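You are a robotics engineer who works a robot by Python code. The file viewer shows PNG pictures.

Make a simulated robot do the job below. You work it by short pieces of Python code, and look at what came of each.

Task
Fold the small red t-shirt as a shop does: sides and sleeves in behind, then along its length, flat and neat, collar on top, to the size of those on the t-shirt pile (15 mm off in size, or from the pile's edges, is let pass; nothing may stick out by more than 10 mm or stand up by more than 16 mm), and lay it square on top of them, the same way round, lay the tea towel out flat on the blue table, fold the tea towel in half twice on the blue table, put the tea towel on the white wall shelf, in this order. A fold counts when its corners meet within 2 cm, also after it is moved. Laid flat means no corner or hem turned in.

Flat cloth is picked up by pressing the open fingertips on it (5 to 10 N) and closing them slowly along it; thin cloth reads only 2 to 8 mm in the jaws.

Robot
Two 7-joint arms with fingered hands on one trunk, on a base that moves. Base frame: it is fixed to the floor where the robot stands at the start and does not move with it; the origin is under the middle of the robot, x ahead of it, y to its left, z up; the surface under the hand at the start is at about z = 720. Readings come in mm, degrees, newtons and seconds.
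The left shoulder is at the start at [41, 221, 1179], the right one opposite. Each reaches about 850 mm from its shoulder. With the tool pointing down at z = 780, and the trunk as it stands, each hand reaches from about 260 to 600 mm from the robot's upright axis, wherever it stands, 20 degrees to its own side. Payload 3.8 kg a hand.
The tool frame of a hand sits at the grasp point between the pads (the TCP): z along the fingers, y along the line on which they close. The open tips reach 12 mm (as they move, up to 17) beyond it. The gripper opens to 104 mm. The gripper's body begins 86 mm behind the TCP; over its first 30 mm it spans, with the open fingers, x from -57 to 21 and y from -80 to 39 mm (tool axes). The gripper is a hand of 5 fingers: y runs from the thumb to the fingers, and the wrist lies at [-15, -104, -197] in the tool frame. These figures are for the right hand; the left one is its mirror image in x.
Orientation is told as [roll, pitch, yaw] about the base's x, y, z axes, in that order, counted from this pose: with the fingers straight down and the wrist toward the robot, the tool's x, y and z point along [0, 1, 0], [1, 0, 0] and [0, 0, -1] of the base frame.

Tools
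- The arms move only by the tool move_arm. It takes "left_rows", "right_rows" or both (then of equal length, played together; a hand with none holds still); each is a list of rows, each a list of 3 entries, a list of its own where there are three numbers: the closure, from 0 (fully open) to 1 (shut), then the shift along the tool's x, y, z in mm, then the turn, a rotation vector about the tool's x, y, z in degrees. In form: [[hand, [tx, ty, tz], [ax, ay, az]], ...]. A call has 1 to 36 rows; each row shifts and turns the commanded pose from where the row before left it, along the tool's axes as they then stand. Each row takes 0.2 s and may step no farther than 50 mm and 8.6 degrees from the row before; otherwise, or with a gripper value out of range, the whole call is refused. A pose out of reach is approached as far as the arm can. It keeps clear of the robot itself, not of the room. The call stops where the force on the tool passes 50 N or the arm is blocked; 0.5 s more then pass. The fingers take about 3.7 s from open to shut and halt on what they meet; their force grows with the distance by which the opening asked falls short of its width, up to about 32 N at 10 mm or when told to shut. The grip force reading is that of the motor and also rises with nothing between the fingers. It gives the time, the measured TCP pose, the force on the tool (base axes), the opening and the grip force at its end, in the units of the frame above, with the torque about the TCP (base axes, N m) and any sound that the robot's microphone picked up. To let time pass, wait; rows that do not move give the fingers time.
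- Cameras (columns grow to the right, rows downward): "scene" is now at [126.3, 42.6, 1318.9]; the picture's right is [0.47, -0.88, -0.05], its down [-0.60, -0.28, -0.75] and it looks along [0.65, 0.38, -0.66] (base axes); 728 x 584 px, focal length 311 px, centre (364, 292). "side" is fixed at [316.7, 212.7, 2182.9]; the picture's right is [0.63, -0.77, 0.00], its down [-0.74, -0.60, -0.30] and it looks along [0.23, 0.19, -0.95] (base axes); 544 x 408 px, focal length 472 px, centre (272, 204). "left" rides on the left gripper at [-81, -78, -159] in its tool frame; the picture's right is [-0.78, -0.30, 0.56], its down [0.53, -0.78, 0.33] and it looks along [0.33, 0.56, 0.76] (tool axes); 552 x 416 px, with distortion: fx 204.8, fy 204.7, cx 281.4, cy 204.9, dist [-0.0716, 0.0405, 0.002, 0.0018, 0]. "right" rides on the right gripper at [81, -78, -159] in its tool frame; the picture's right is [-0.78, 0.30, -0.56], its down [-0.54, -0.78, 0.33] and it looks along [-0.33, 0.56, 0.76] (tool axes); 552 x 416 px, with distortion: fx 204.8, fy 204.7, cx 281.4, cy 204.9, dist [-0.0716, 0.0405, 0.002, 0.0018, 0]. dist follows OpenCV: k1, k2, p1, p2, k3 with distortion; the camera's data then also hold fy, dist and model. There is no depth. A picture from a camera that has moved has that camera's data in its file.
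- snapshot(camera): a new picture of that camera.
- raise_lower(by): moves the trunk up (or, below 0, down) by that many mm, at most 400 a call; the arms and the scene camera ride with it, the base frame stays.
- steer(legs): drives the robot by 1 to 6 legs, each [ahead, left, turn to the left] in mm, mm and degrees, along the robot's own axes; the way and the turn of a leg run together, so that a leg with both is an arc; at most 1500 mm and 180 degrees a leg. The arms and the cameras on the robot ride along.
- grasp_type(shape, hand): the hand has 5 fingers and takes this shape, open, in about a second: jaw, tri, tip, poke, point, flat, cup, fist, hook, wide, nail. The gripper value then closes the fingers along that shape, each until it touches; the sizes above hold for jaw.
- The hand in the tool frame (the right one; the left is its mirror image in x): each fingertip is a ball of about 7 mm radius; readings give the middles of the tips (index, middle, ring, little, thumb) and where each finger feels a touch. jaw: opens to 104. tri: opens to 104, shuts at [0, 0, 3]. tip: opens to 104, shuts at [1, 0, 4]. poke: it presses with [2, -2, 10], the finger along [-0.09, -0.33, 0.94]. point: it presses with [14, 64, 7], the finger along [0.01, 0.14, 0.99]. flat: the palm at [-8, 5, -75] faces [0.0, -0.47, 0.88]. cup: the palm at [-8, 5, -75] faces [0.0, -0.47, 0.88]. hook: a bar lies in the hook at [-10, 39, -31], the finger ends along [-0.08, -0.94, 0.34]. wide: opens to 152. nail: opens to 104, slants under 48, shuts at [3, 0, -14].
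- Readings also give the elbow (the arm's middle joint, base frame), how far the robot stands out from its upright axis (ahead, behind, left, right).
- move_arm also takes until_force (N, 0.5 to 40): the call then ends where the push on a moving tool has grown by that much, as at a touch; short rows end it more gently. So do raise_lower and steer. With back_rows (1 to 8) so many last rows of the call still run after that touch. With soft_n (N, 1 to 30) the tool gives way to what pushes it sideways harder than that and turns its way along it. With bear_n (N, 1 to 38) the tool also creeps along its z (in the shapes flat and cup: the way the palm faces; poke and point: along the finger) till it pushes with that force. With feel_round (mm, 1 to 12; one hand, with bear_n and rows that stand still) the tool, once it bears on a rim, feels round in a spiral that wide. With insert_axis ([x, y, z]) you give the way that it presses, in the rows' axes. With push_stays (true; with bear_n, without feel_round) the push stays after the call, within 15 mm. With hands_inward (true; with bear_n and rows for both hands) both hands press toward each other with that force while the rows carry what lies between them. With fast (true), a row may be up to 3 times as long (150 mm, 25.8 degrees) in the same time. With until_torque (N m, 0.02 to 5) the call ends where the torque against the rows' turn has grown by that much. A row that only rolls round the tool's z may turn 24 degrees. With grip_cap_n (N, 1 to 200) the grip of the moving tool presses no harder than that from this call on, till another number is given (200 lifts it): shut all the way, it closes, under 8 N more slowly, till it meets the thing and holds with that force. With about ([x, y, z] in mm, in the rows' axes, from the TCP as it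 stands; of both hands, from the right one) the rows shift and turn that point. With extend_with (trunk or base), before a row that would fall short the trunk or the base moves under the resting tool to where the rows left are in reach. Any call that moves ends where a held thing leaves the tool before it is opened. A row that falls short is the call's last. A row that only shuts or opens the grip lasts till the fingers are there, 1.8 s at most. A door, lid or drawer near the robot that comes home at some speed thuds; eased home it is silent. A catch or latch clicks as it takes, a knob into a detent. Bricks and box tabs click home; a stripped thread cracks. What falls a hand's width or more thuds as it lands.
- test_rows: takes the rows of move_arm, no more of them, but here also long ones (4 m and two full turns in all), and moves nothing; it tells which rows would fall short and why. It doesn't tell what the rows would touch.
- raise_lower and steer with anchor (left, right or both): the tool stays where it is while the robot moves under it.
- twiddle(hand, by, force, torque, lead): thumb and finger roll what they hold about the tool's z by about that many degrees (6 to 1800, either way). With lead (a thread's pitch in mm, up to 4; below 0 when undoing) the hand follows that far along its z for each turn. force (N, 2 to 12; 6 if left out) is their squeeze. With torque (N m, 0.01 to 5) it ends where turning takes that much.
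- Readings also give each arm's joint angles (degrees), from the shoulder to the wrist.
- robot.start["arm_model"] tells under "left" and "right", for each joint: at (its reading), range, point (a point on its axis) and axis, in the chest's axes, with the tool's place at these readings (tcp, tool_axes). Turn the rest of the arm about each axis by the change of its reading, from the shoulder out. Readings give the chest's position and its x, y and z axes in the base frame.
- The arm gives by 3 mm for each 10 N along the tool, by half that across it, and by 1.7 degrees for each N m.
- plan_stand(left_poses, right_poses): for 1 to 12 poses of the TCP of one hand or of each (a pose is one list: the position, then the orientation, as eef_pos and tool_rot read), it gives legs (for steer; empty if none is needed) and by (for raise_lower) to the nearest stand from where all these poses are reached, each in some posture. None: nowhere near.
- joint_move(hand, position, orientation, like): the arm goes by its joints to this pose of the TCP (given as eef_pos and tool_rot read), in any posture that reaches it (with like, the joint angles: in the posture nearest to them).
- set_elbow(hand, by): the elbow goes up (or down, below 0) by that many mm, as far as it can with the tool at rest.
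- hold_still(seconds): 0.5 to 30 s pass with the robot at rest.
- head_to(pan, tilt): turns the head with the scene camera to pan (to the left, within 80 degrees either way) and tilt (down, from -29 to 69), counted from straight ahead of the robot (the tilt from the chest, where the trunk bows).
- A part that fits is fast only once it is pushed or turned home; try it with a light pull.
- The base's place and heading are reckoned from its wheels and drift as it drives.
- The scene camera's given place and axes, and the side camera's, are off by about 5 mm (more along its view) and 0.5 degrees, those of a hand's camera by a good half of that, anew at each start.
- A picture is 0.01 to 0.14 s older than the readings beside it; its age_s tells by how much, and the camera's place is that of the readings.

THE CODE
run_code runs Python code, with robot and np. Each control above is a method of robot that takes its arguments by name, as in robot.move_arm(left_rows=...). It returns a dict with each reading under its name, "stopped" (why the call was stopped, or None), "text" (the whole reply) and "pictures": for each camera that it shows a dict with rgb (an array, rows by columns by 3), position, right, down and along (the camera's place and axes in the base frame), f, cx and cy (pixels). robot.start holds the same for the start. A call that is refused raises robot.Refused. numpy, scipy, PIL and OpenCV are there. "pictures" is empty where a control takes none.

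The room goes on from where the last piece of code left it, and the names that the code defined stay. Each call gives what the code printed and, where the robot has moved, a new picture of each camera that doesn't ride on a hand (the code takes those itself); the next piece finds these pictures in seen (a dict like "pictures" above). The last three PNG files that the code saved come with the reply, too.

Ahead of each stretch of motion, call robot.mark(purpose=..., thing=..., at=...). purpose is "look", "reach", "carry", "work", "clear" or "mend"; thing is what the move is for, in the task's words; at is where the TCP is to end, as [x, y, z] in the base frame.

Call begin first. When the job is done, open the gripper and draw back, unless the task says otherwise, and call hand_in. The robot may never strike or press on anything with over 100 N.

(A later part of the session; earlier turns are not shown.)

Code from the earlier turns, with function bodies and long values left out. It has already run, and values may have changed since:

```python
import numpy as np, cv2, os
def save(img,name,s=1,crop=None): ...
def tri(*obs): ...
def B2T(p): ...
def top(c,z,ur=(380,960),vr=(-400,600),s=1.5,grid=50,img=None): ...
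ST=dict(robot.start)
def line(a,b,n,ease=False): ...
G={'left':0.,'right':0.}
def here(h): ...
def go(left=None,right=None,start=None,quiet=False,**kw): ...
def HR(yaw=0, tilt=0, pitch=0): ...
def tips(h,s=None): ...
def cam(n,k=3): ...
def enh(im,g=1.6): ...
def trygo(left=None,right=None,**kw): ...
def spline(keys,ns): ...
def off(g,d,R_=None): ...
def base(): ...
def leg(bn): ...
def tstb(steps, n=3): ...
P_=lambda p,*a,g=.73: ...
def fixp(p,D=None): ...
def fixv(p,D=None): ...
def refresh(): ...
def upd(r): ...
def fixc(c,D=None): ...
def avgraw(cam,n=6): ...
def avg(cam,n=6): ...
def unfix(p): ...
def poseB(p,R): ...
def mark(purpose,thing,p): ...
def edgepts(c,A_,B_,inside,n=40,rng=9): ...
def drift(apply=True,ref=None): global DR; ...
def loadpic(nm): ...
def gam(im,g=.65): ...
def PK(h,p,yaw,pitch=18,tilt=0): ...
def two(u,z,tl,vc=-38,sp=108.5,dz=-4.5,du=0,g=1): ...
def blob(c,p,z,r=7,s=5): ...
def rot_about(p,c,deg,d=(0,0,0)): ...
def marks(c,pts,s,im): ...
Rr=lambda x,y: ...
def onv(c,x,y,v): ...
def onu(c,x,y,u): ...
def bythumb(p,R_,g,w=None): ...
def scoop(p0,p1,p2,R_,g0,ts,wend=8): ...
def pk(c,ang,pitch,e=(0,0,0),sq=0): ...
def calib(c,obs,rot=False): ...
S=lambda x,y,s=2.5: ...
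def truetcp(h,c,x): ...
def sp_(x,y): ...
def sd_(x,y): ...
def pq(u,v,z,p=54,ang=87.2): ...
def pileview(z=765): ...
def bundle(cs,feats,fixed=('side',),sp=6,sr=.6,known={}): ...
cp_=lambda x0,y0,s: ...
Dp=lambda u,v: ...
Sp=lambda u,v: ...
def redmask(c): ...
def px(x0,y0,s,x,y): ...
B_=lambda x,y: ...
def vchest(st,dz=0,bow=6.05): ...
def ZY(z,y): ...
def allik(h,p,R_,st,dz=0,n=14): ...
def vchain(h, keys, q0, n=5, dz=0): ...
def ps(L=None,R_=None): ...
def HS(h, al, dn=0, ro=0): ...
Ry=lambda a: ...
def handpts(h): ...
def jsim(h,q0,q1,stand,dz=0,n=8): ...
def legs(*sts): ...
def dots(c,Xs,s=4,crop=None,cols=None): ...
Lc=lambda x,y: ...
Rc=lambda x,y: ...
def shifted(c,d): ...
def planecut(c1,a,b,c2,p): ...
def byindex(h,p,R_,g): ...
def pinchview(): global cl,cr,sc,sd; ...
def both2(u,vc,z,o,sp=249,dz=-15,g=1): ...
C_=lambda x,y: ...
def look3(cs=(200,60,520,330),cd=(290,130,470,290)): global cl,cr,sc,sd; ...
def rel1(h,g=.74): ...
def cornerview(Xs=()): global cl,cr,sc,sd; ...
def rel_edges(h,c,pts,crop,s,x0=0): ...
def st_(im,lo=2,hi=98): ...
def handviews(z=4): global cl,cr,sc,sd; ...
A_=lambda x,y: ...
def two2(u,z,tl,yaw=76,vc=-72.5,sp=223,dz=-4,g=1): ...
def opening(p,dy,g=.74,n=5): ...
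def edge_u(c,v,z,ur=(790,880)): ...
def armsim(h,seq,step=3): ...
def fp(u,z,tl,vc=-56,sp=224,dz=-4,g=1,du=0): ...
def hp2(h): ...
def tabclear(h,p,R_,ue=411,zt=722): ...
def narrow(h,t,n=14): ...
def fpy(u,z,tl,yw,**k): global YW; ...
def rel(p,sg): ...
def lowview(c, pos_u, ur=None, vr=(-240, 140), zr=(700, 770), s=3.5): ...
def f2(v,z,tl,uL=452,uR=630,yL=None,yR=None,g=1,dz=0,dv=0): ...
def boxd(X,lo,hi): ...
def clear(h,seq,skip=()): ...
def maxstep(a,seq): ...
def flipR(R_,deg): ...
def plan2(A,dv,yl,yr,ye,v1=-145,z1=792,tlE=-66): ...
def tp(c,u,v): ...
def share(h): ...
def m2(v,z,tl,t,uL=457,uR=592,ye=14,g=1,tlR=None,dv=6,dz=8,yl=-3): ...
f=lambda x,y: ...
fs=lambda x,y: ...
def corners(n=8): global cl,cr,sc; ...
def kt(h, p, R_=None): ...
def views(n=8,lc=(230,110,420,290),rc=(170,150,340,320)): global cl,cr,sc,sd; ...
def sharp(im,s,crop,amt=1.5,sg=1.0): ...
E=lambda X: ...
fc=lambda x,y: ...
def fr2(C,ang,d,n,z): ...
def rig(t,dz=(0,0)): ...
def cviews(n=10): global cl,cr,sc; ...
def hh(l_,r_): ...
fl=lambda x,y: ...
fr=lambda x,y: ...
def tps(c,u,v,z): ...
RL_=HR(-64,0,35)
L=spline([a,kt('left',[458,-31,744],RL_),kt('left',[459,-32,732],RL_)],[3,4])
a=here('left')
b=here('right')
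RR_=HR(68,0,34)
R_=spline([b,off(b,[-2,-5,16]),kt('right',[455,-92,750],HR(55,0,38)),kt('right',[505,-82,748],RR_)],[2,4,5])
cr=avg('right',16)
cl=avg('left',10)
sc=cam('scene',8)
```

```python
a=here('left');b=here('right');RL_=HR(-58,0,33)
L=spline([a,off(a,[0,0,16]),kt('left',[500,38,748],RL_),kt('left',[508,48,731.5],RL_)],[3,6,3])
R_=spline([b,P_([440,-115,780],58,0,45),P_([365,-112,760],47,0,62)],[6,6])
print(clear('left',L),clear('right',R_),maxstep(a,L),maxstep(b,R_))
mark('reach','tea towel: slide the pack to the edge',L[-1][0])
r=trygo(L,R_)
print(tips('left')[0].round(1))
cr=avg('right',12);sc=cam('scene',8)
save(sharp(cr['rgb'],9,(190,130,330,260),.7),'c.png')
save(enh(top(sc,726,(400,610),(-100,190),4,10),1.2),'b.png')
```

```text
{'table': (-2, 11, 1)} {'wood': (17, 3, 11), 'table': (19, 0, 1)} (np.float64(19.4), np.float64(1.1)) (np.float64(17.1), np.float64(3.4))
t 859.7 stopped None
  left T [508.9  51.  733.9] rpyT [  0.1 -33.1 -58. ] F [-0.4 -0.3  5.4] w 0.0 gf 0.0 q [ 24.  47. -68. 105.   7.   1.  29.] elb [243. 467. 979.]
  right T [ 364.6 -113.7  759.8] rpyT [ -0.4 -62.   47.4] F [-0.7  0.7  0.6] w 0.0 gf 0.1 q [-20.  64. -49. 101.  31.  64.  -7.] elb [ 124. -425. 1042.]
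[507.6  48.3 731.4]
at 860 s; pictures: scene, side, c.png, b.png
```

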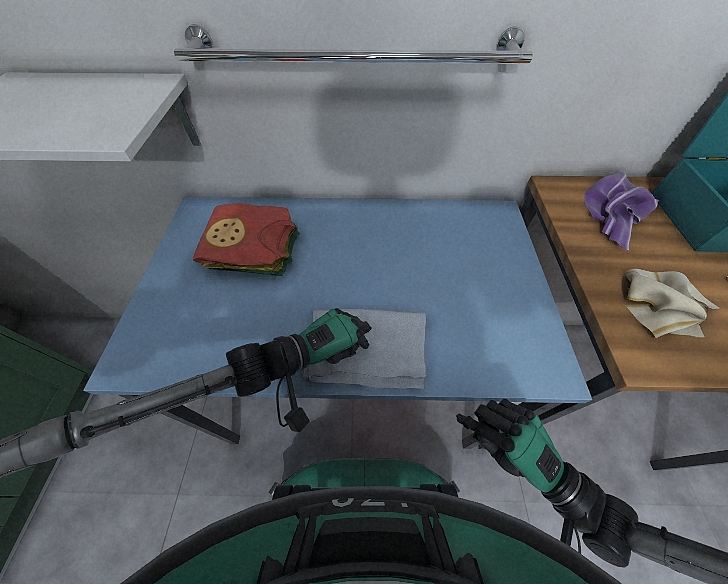

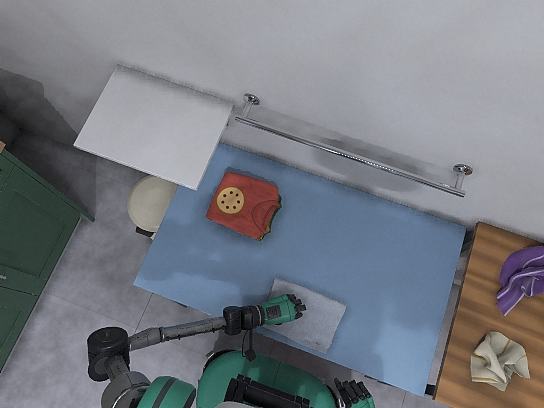

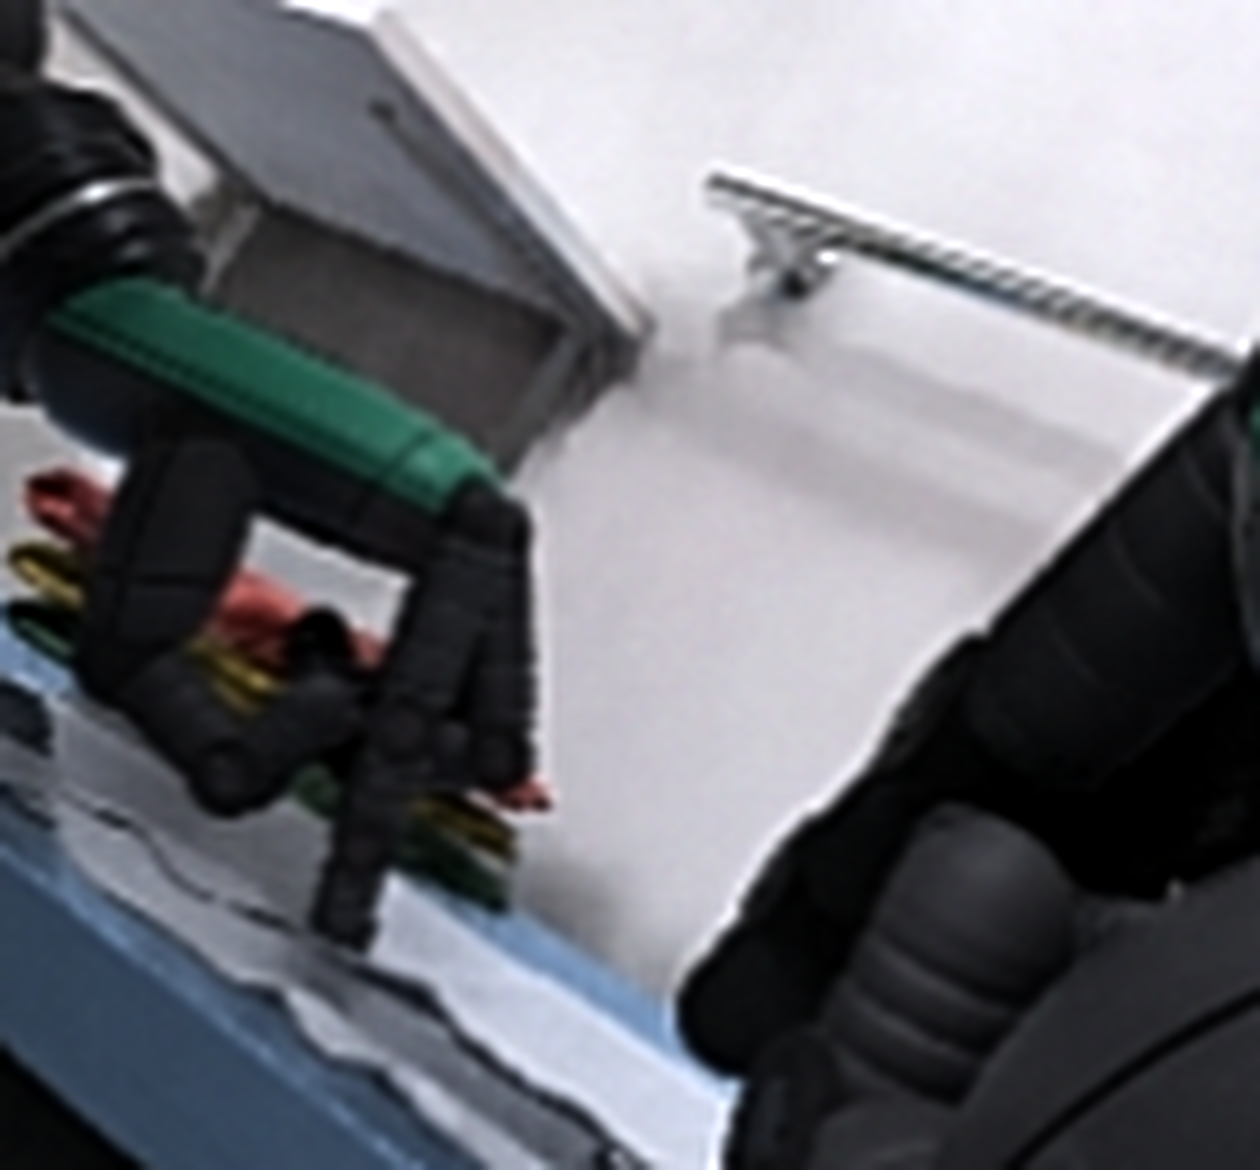

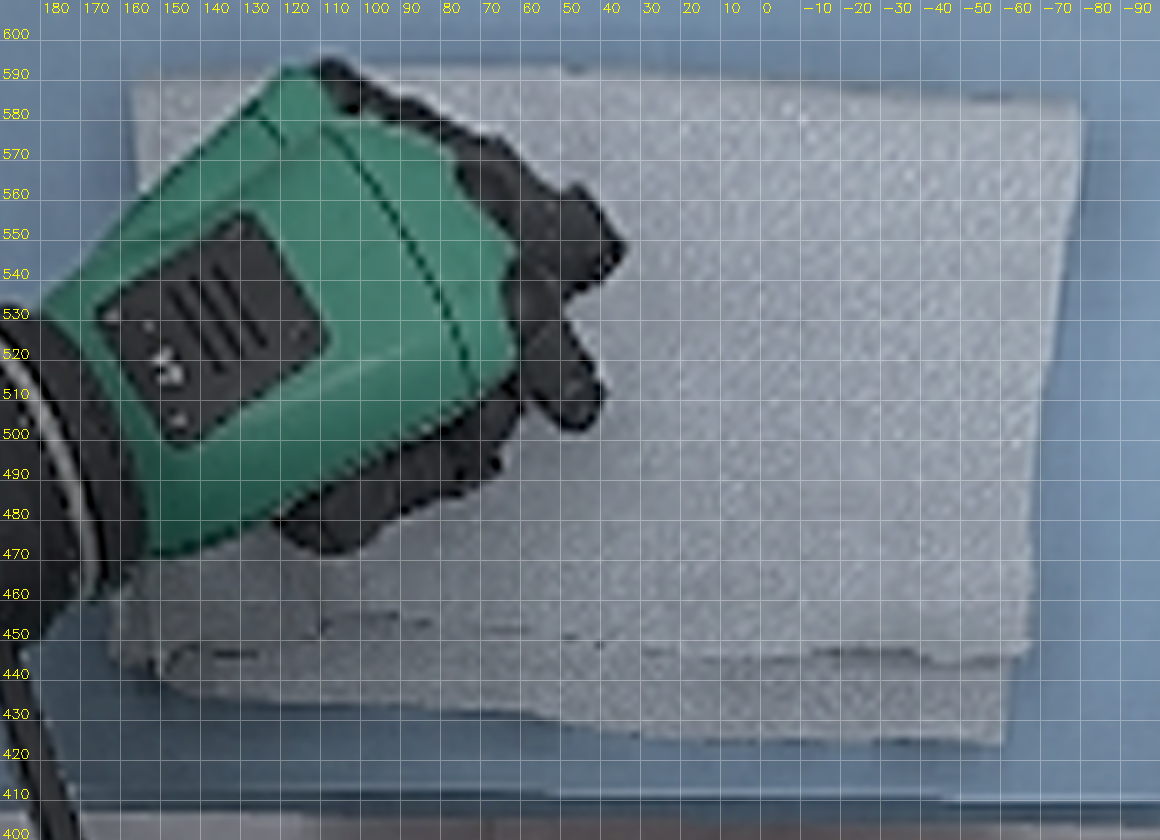

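```python
upd(robot.grasp_type(shape='tip',hand='right'));G['right']=0.
print(np.array(ST['right_fingertips']))
a=here('left');b=here('right')
RR_=HR(46,0,68)
L=line(off(a,[0,0,.5]),off(a,[-48,0,.5]),10,True)
R_=spline([b,P_([372,-92,700],46,0,70,g=.5)],[10])
print(clear('right',R_))
mark('work','tea towel: slide the pack to the edge',L[-1][0])
r=trygo(L,R_)
print(tips('left')[0].round(1),tips('right').round(0))
cr=avg('right',16);sc=cam('scene',8);cl=avg('left',10)
save(sharp(cr['rgb'],9,(190,150,340,290),.7),'c.png');save(sharp(cl['rgb'],7,(280,120,440,300),.7),'a.png')
save(enh(top(sc,726,(350,560),(-120,190),4,10),1.2),'b.png');print(B2T(cr['position']).round())
```

```text
[[ -0.8  54.4   4.2]
 [ -9.4  -2.7 -46.7]
 [-24.5  -7.1 -54.8]
 [-36.7  -7.7 -62.4]
 [  0.2 -55.6   1.5]]
{'table': (12, 9, 5)}
t 863.3 stopped None
  left T [462.   51.9 733.8] rpyT [  0.2 -33.1 -57.9] F [ 1.6 -0.9  4.6] w 0.0 gf 0.1 q [ 12.  49. -61. 111.   3.  -1.  26.] elb [199. 474. 974.]
  right T [371.4 -91.5 700.1] rpyT [ -0.6 -70.   46.8] F [-0.6  0.8  0.5] w 49.9 gf 0.0 q [-11.  45. -54.  76.  22.  76.  -1.] elb [ 125. -362.  965.]
[461.3  49.1 732.2] [[ 382.  -81.  728.]
 [ 346. -131.  714.]
 [ 351. -148.  713.]
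 [ 355. -160.  713.]
 [ 366.  -99.  668.]]
[ 191. -164.  681.]
at 863 s; pictures: scene, side, c.png, a.png, b.png
```

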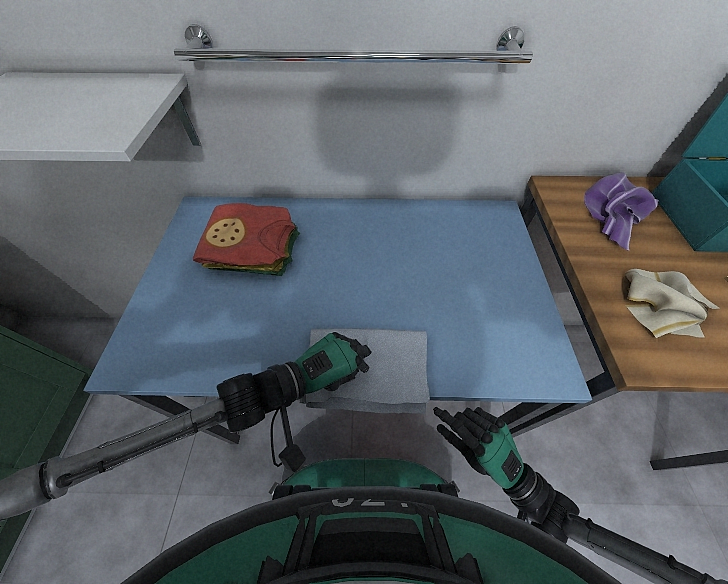

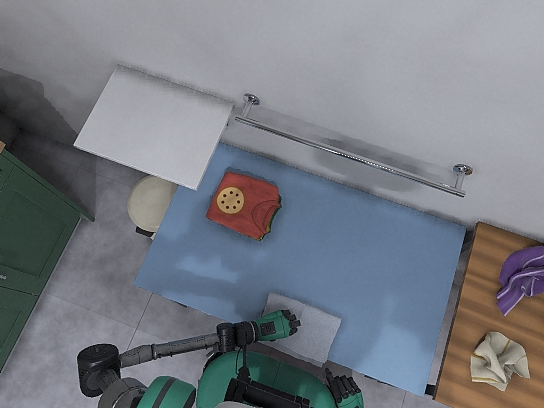

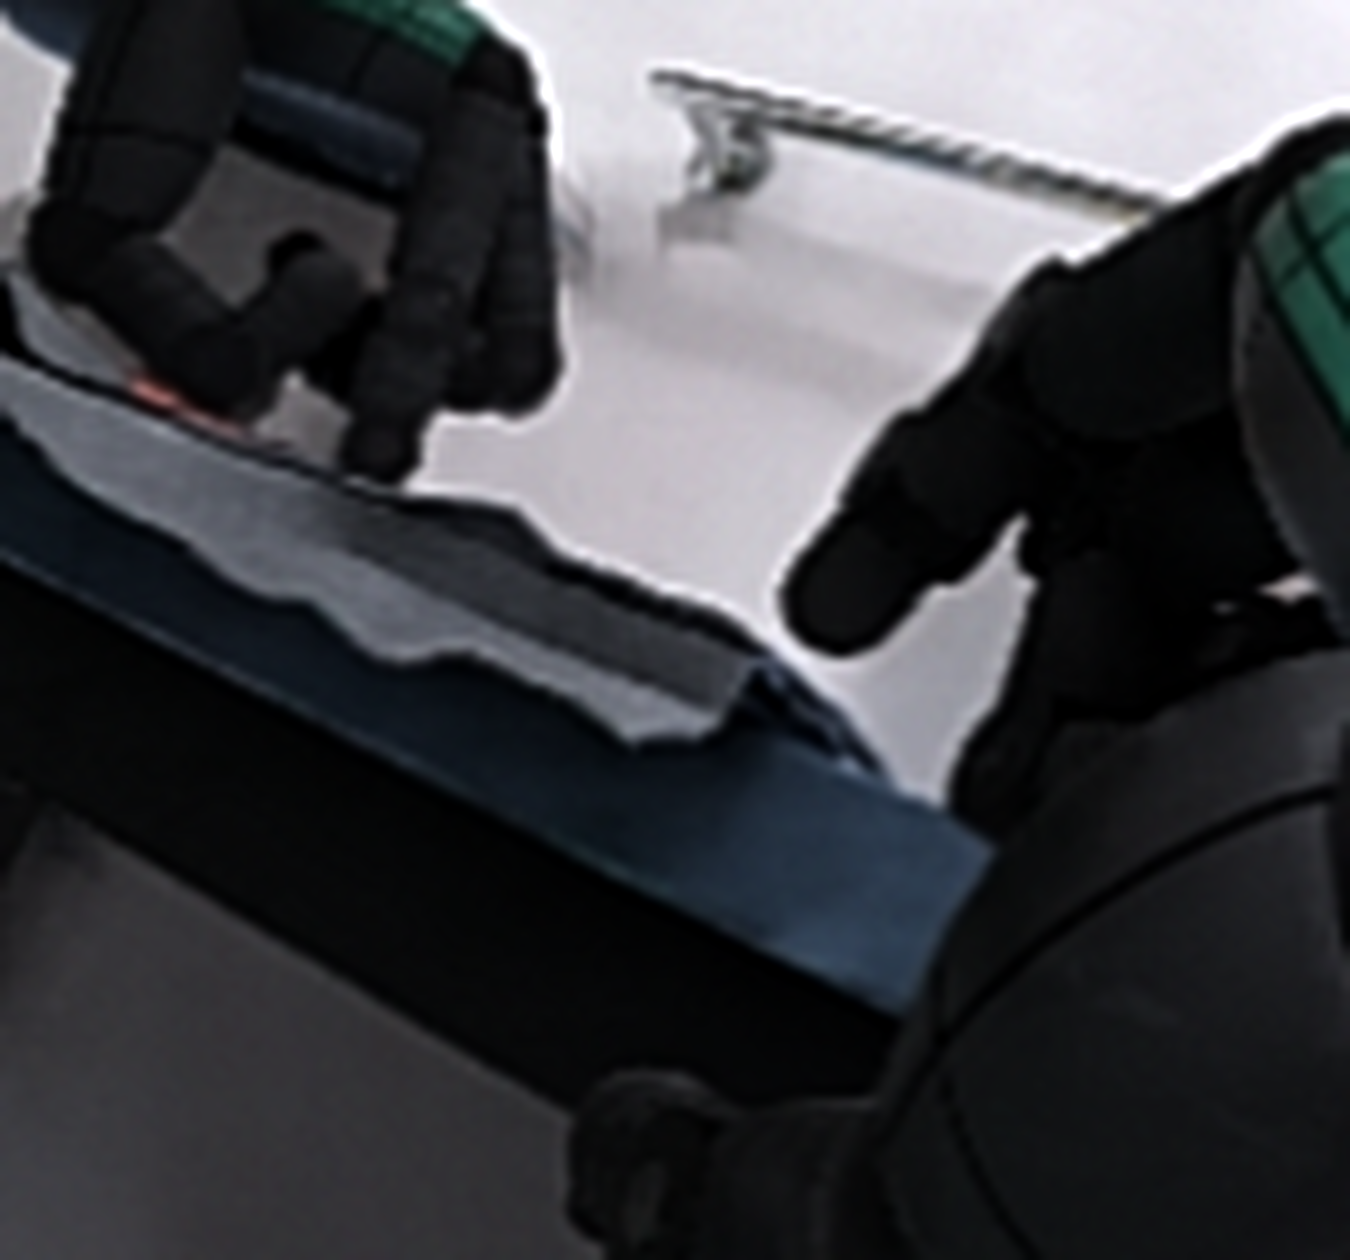

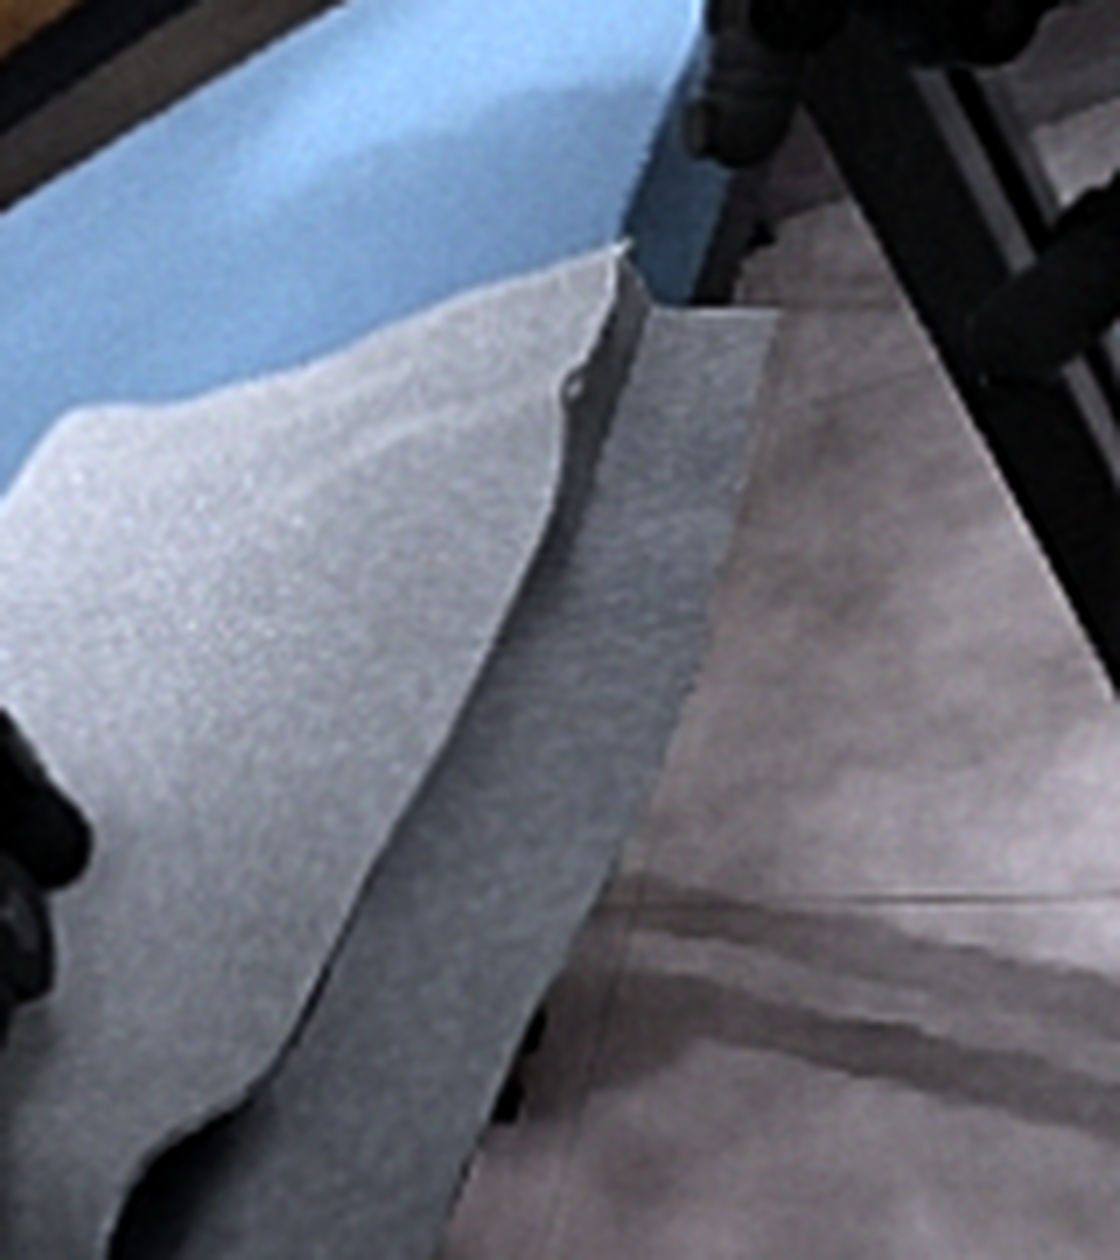

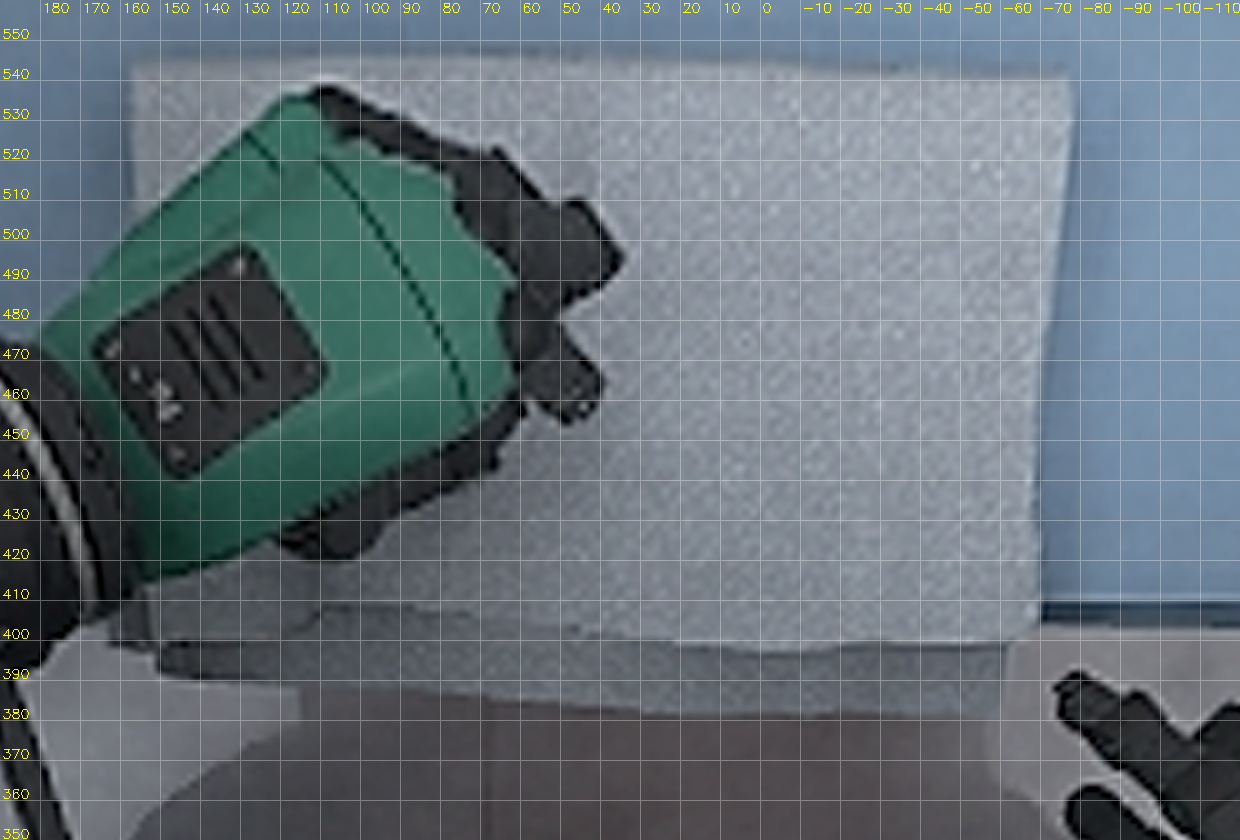

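```python
cr=avg('right',40);cl=avg('left',30)
def lift(im,s,crop,g=.55,amt=.8,lo=None,hi=None):
    x0,y0,x1,y1=crop;a=im[y0:y1,x0:x1].astype(np.float32)
    a=a+amt*(a-cv2.GaussianBlur(a,(0,0),1.))
    a=cv2.resize(a,None,fx=s,fy=s,interpolation=cv2.INTER_LANCZOS4)
    l_,h_=np.percentile(a,[.5,99.5]);l_=l_ if lo is None else lo;h_=h_ if hi is None else hi
    return (np.clip((a-l_)/(h_-l_),0,1)**g*255).astype(np.uint8)
print(cr['rgb'][228:236,268:284].mean(2).round())
save(lift(cr['rgb'],22,(240,208,300,252),.9,.6,hi=150),'a.png')
save(lift(cl['rgb'],14,(335,145,405,250),1.,.8),'b.png')
save(lift(cr['rgb'],11,(150,160,280,250),1.,.8,hi=170),'c.png')
```

```text
[[ 62.  61.  52.  32.  21.  19.  15.   8.   5.  18.  37.  40.  38.  54.  80. 111.]
 [ 85.  73.  46.  18.   7.   9.  14.  14.  10.  14.  26.  40.  47.  48.  55.  79.]
 [ 86.  65.  31.  11.   7.   7.  10.  15.  16.  15.  16.  22.  32.  46.  55.  61.]
 [ 50.  31.  15.  11.  13.  15.  17.  22.  25.  23.  17.  14.  16.  31.  51.  50.]
 [ 20.  12.  11.  15.  17.  20.  24.  29.  35.  38.  35.  29.  20.  20.  37.  44.]
 [ 16.  15.  15.  18.  19.  22.  26.  32.  39.  44.  47.  47.  41.  34.  33.  45.]
 [ 20.  18.  18.  19.  21.  25.  29.  34.  39.  41.  45.  49.  52.  52.  53.  67.]
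 [ 22.  21.  22.  23.  25.  28.  32.  36.  40.  42.  43.  45.  49.  54.  60.  71.]]
at 863 s; pictures: a.png, b.png, c.png
```

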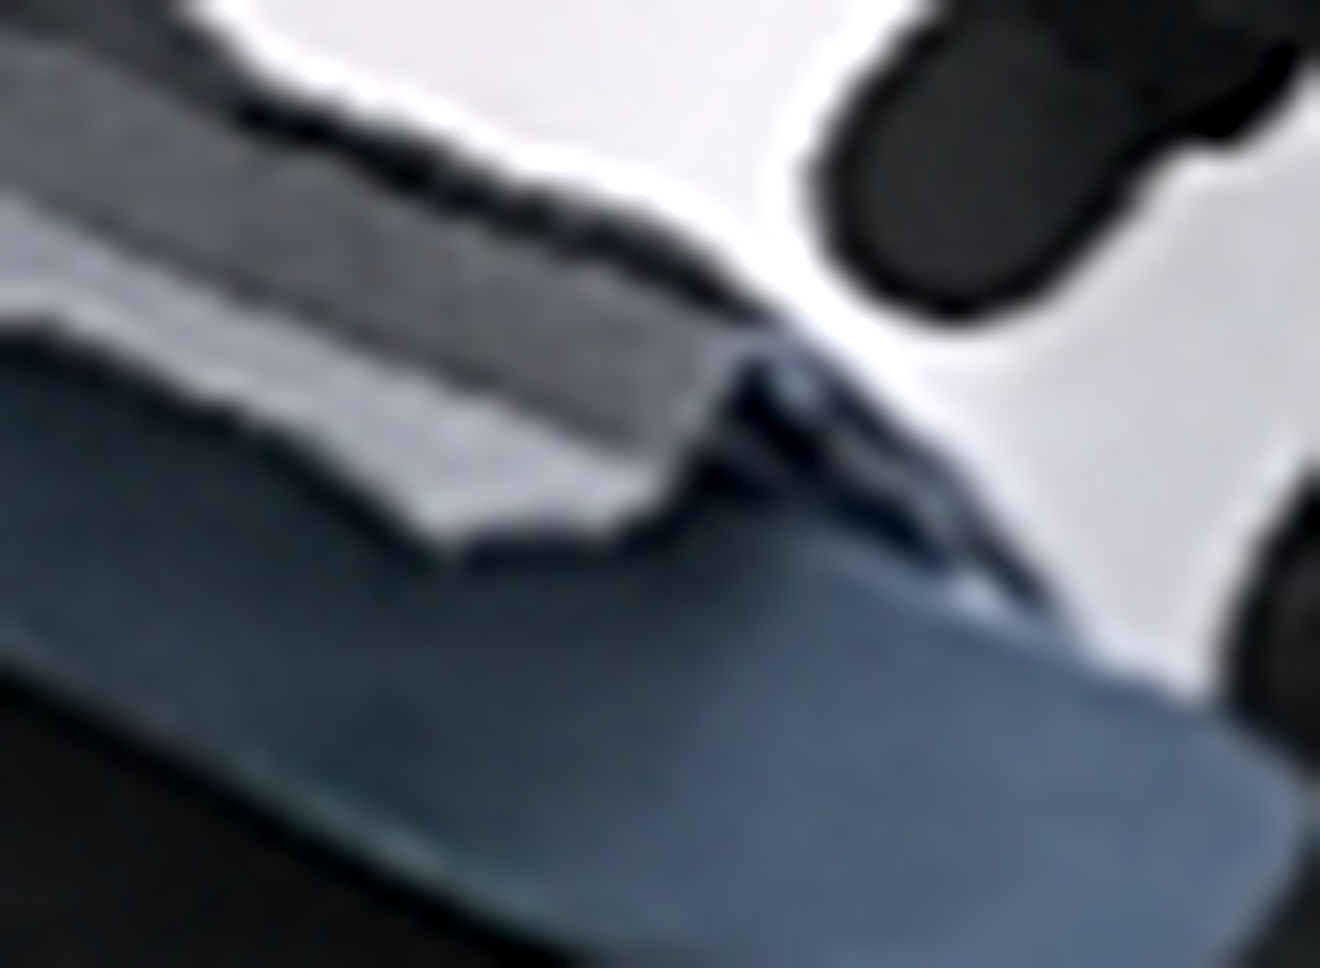

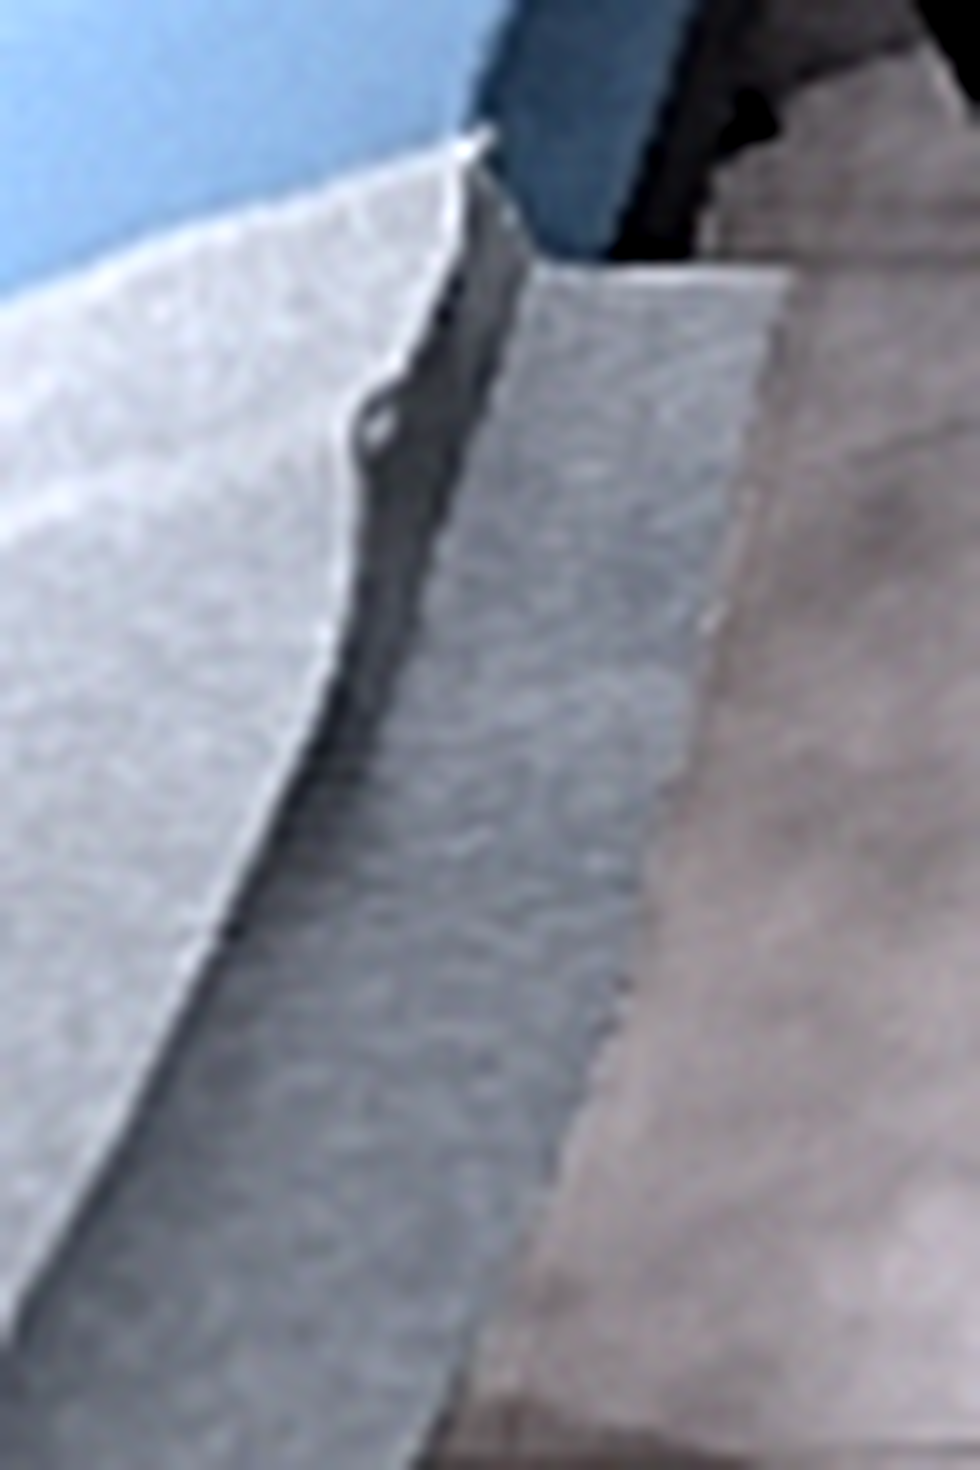

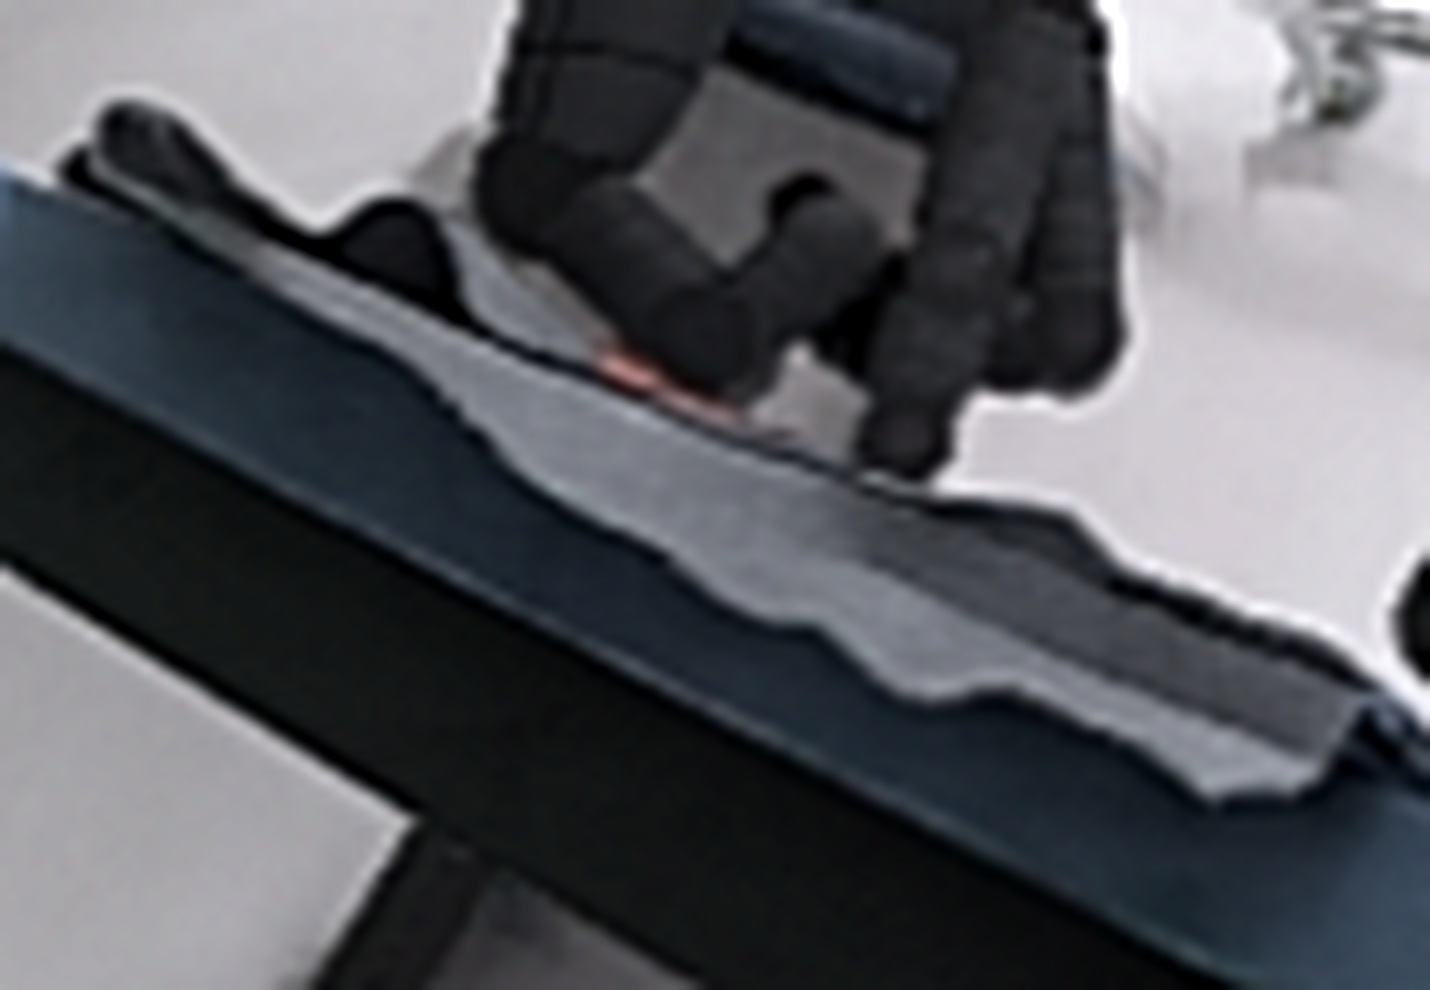

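```python
fr=lambda x,y:(cr,*px(240,208,22,x,y));fl=lambda x,y:(cl,*px(335,145,14,x,y))
sc=cam('scene',10);sd=cam('side',10)
for n,l_,r_,s_ in [('corner',(790,272),(450,555),(381,-58)),('kink',(535,268),(665,480),(400,-62)),('apex',(470,165),(760,335),(402,-66))]:
    X,e=tri(fl(*l_),fr(*r_));X2,e2_=tri(fr(*r_),tps(sc,*s_,726));print(n,B2T(X).round(1),e,B2T(X2).round(1),e2_)
X,e=tri((cr,*px(190,150,9,838,600)),tps(sc,385,-80,726));print('idx',B2T(X).round(1),e,tips('right')[0].round(1))
print('cam sees table top edge at z',[onu(cr,*px(240,208,22,*p),411)[1:].round(1) for p in [(1100,655),(830,520)]])
```

```text
corner [389.9 -63.8 707. ] [4.7, 4.7] [386.6 -62.7 702.4] [0.4, 0.4]
kink [406.3 -63.4 716.3] [3.4, 3.4] [403.1 -63.9 712.9] [0.6, 0.6]
apex [406.8 -64.  726. ] [3.8, 3.8] [402.5 -65.6 722. ] [1.2, 1.2]
idx [384.1 -78.8 728.5] [0.7, 0.7] [381.6 -81.3 728.3]
cam sees table top edge at z [array([-86.2, 715.5]), array([-69.3, 715.8])]
at 863 s; pictures: none, as the robot has not moved
```

```python
b=here('right');RR_=HR(46,0,68)
k0=bythumb([389,-54,683],RR_,.52)
S1=spline([b,bythumb([380,-72,678],RR_,.52),k0],[3,3])
S2=scoop([389,-54,683],[389,-54,703],[388,-54,716],RR_,.52,np.arange(1,11)/10,wend=2)
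print(clear('right',S1+S2))
mark('reach','tea towel: inner corner that sticks out',S2[-1][0])
r=trygo(right=S1+S2[:7])
print(tips('right').round(0))
def rv(n=12):
    global cl,cr,sc
    cr=avg('right',n);cl=avg('left',n);sc=cam('scene',n)
    save(lift(cr['rgb'],11,(220,175,340,280),.9,.7),'a.png');save(lift(cl['rgb'],9,(310,120,430,240),.9,.7),'b.png')
    save(enh(top(sc,726,(360,560),(-110,60),5.5,10),1.2),'c.png')
rv()
```

```text
{'table': (3, 5, 0)}
t 866.4 stopped None
  left T [461.9  51.7 734. ] rpyT [  0.2 -33.1 -57.9] F [ 1.4 -0.8  4.8] w 0.0 gf 0.0 q [ 12.  49. -61. 111.   3.  -1.  26.] elb [199. 474. 974.]
  right T [391.1 -52.6 723.8] rpyT [ -0.3 -68.3  46.1] F [-0.2  0.5  0.2] w 12.9 gf 0.0 q [-11.  47. -53.  87.  24.  65.  -5.] elb [ 126. -368.  969.]
[[ 395.  -47.  731.]
 [ 366.  -91.  738.]
 [ 370. -109.  738.]
 [ 375. -120.  739.]
 [ 389.  -54.  714.]]
at 867 s; pictures: scene, side, a.png, b.png, c.png
```

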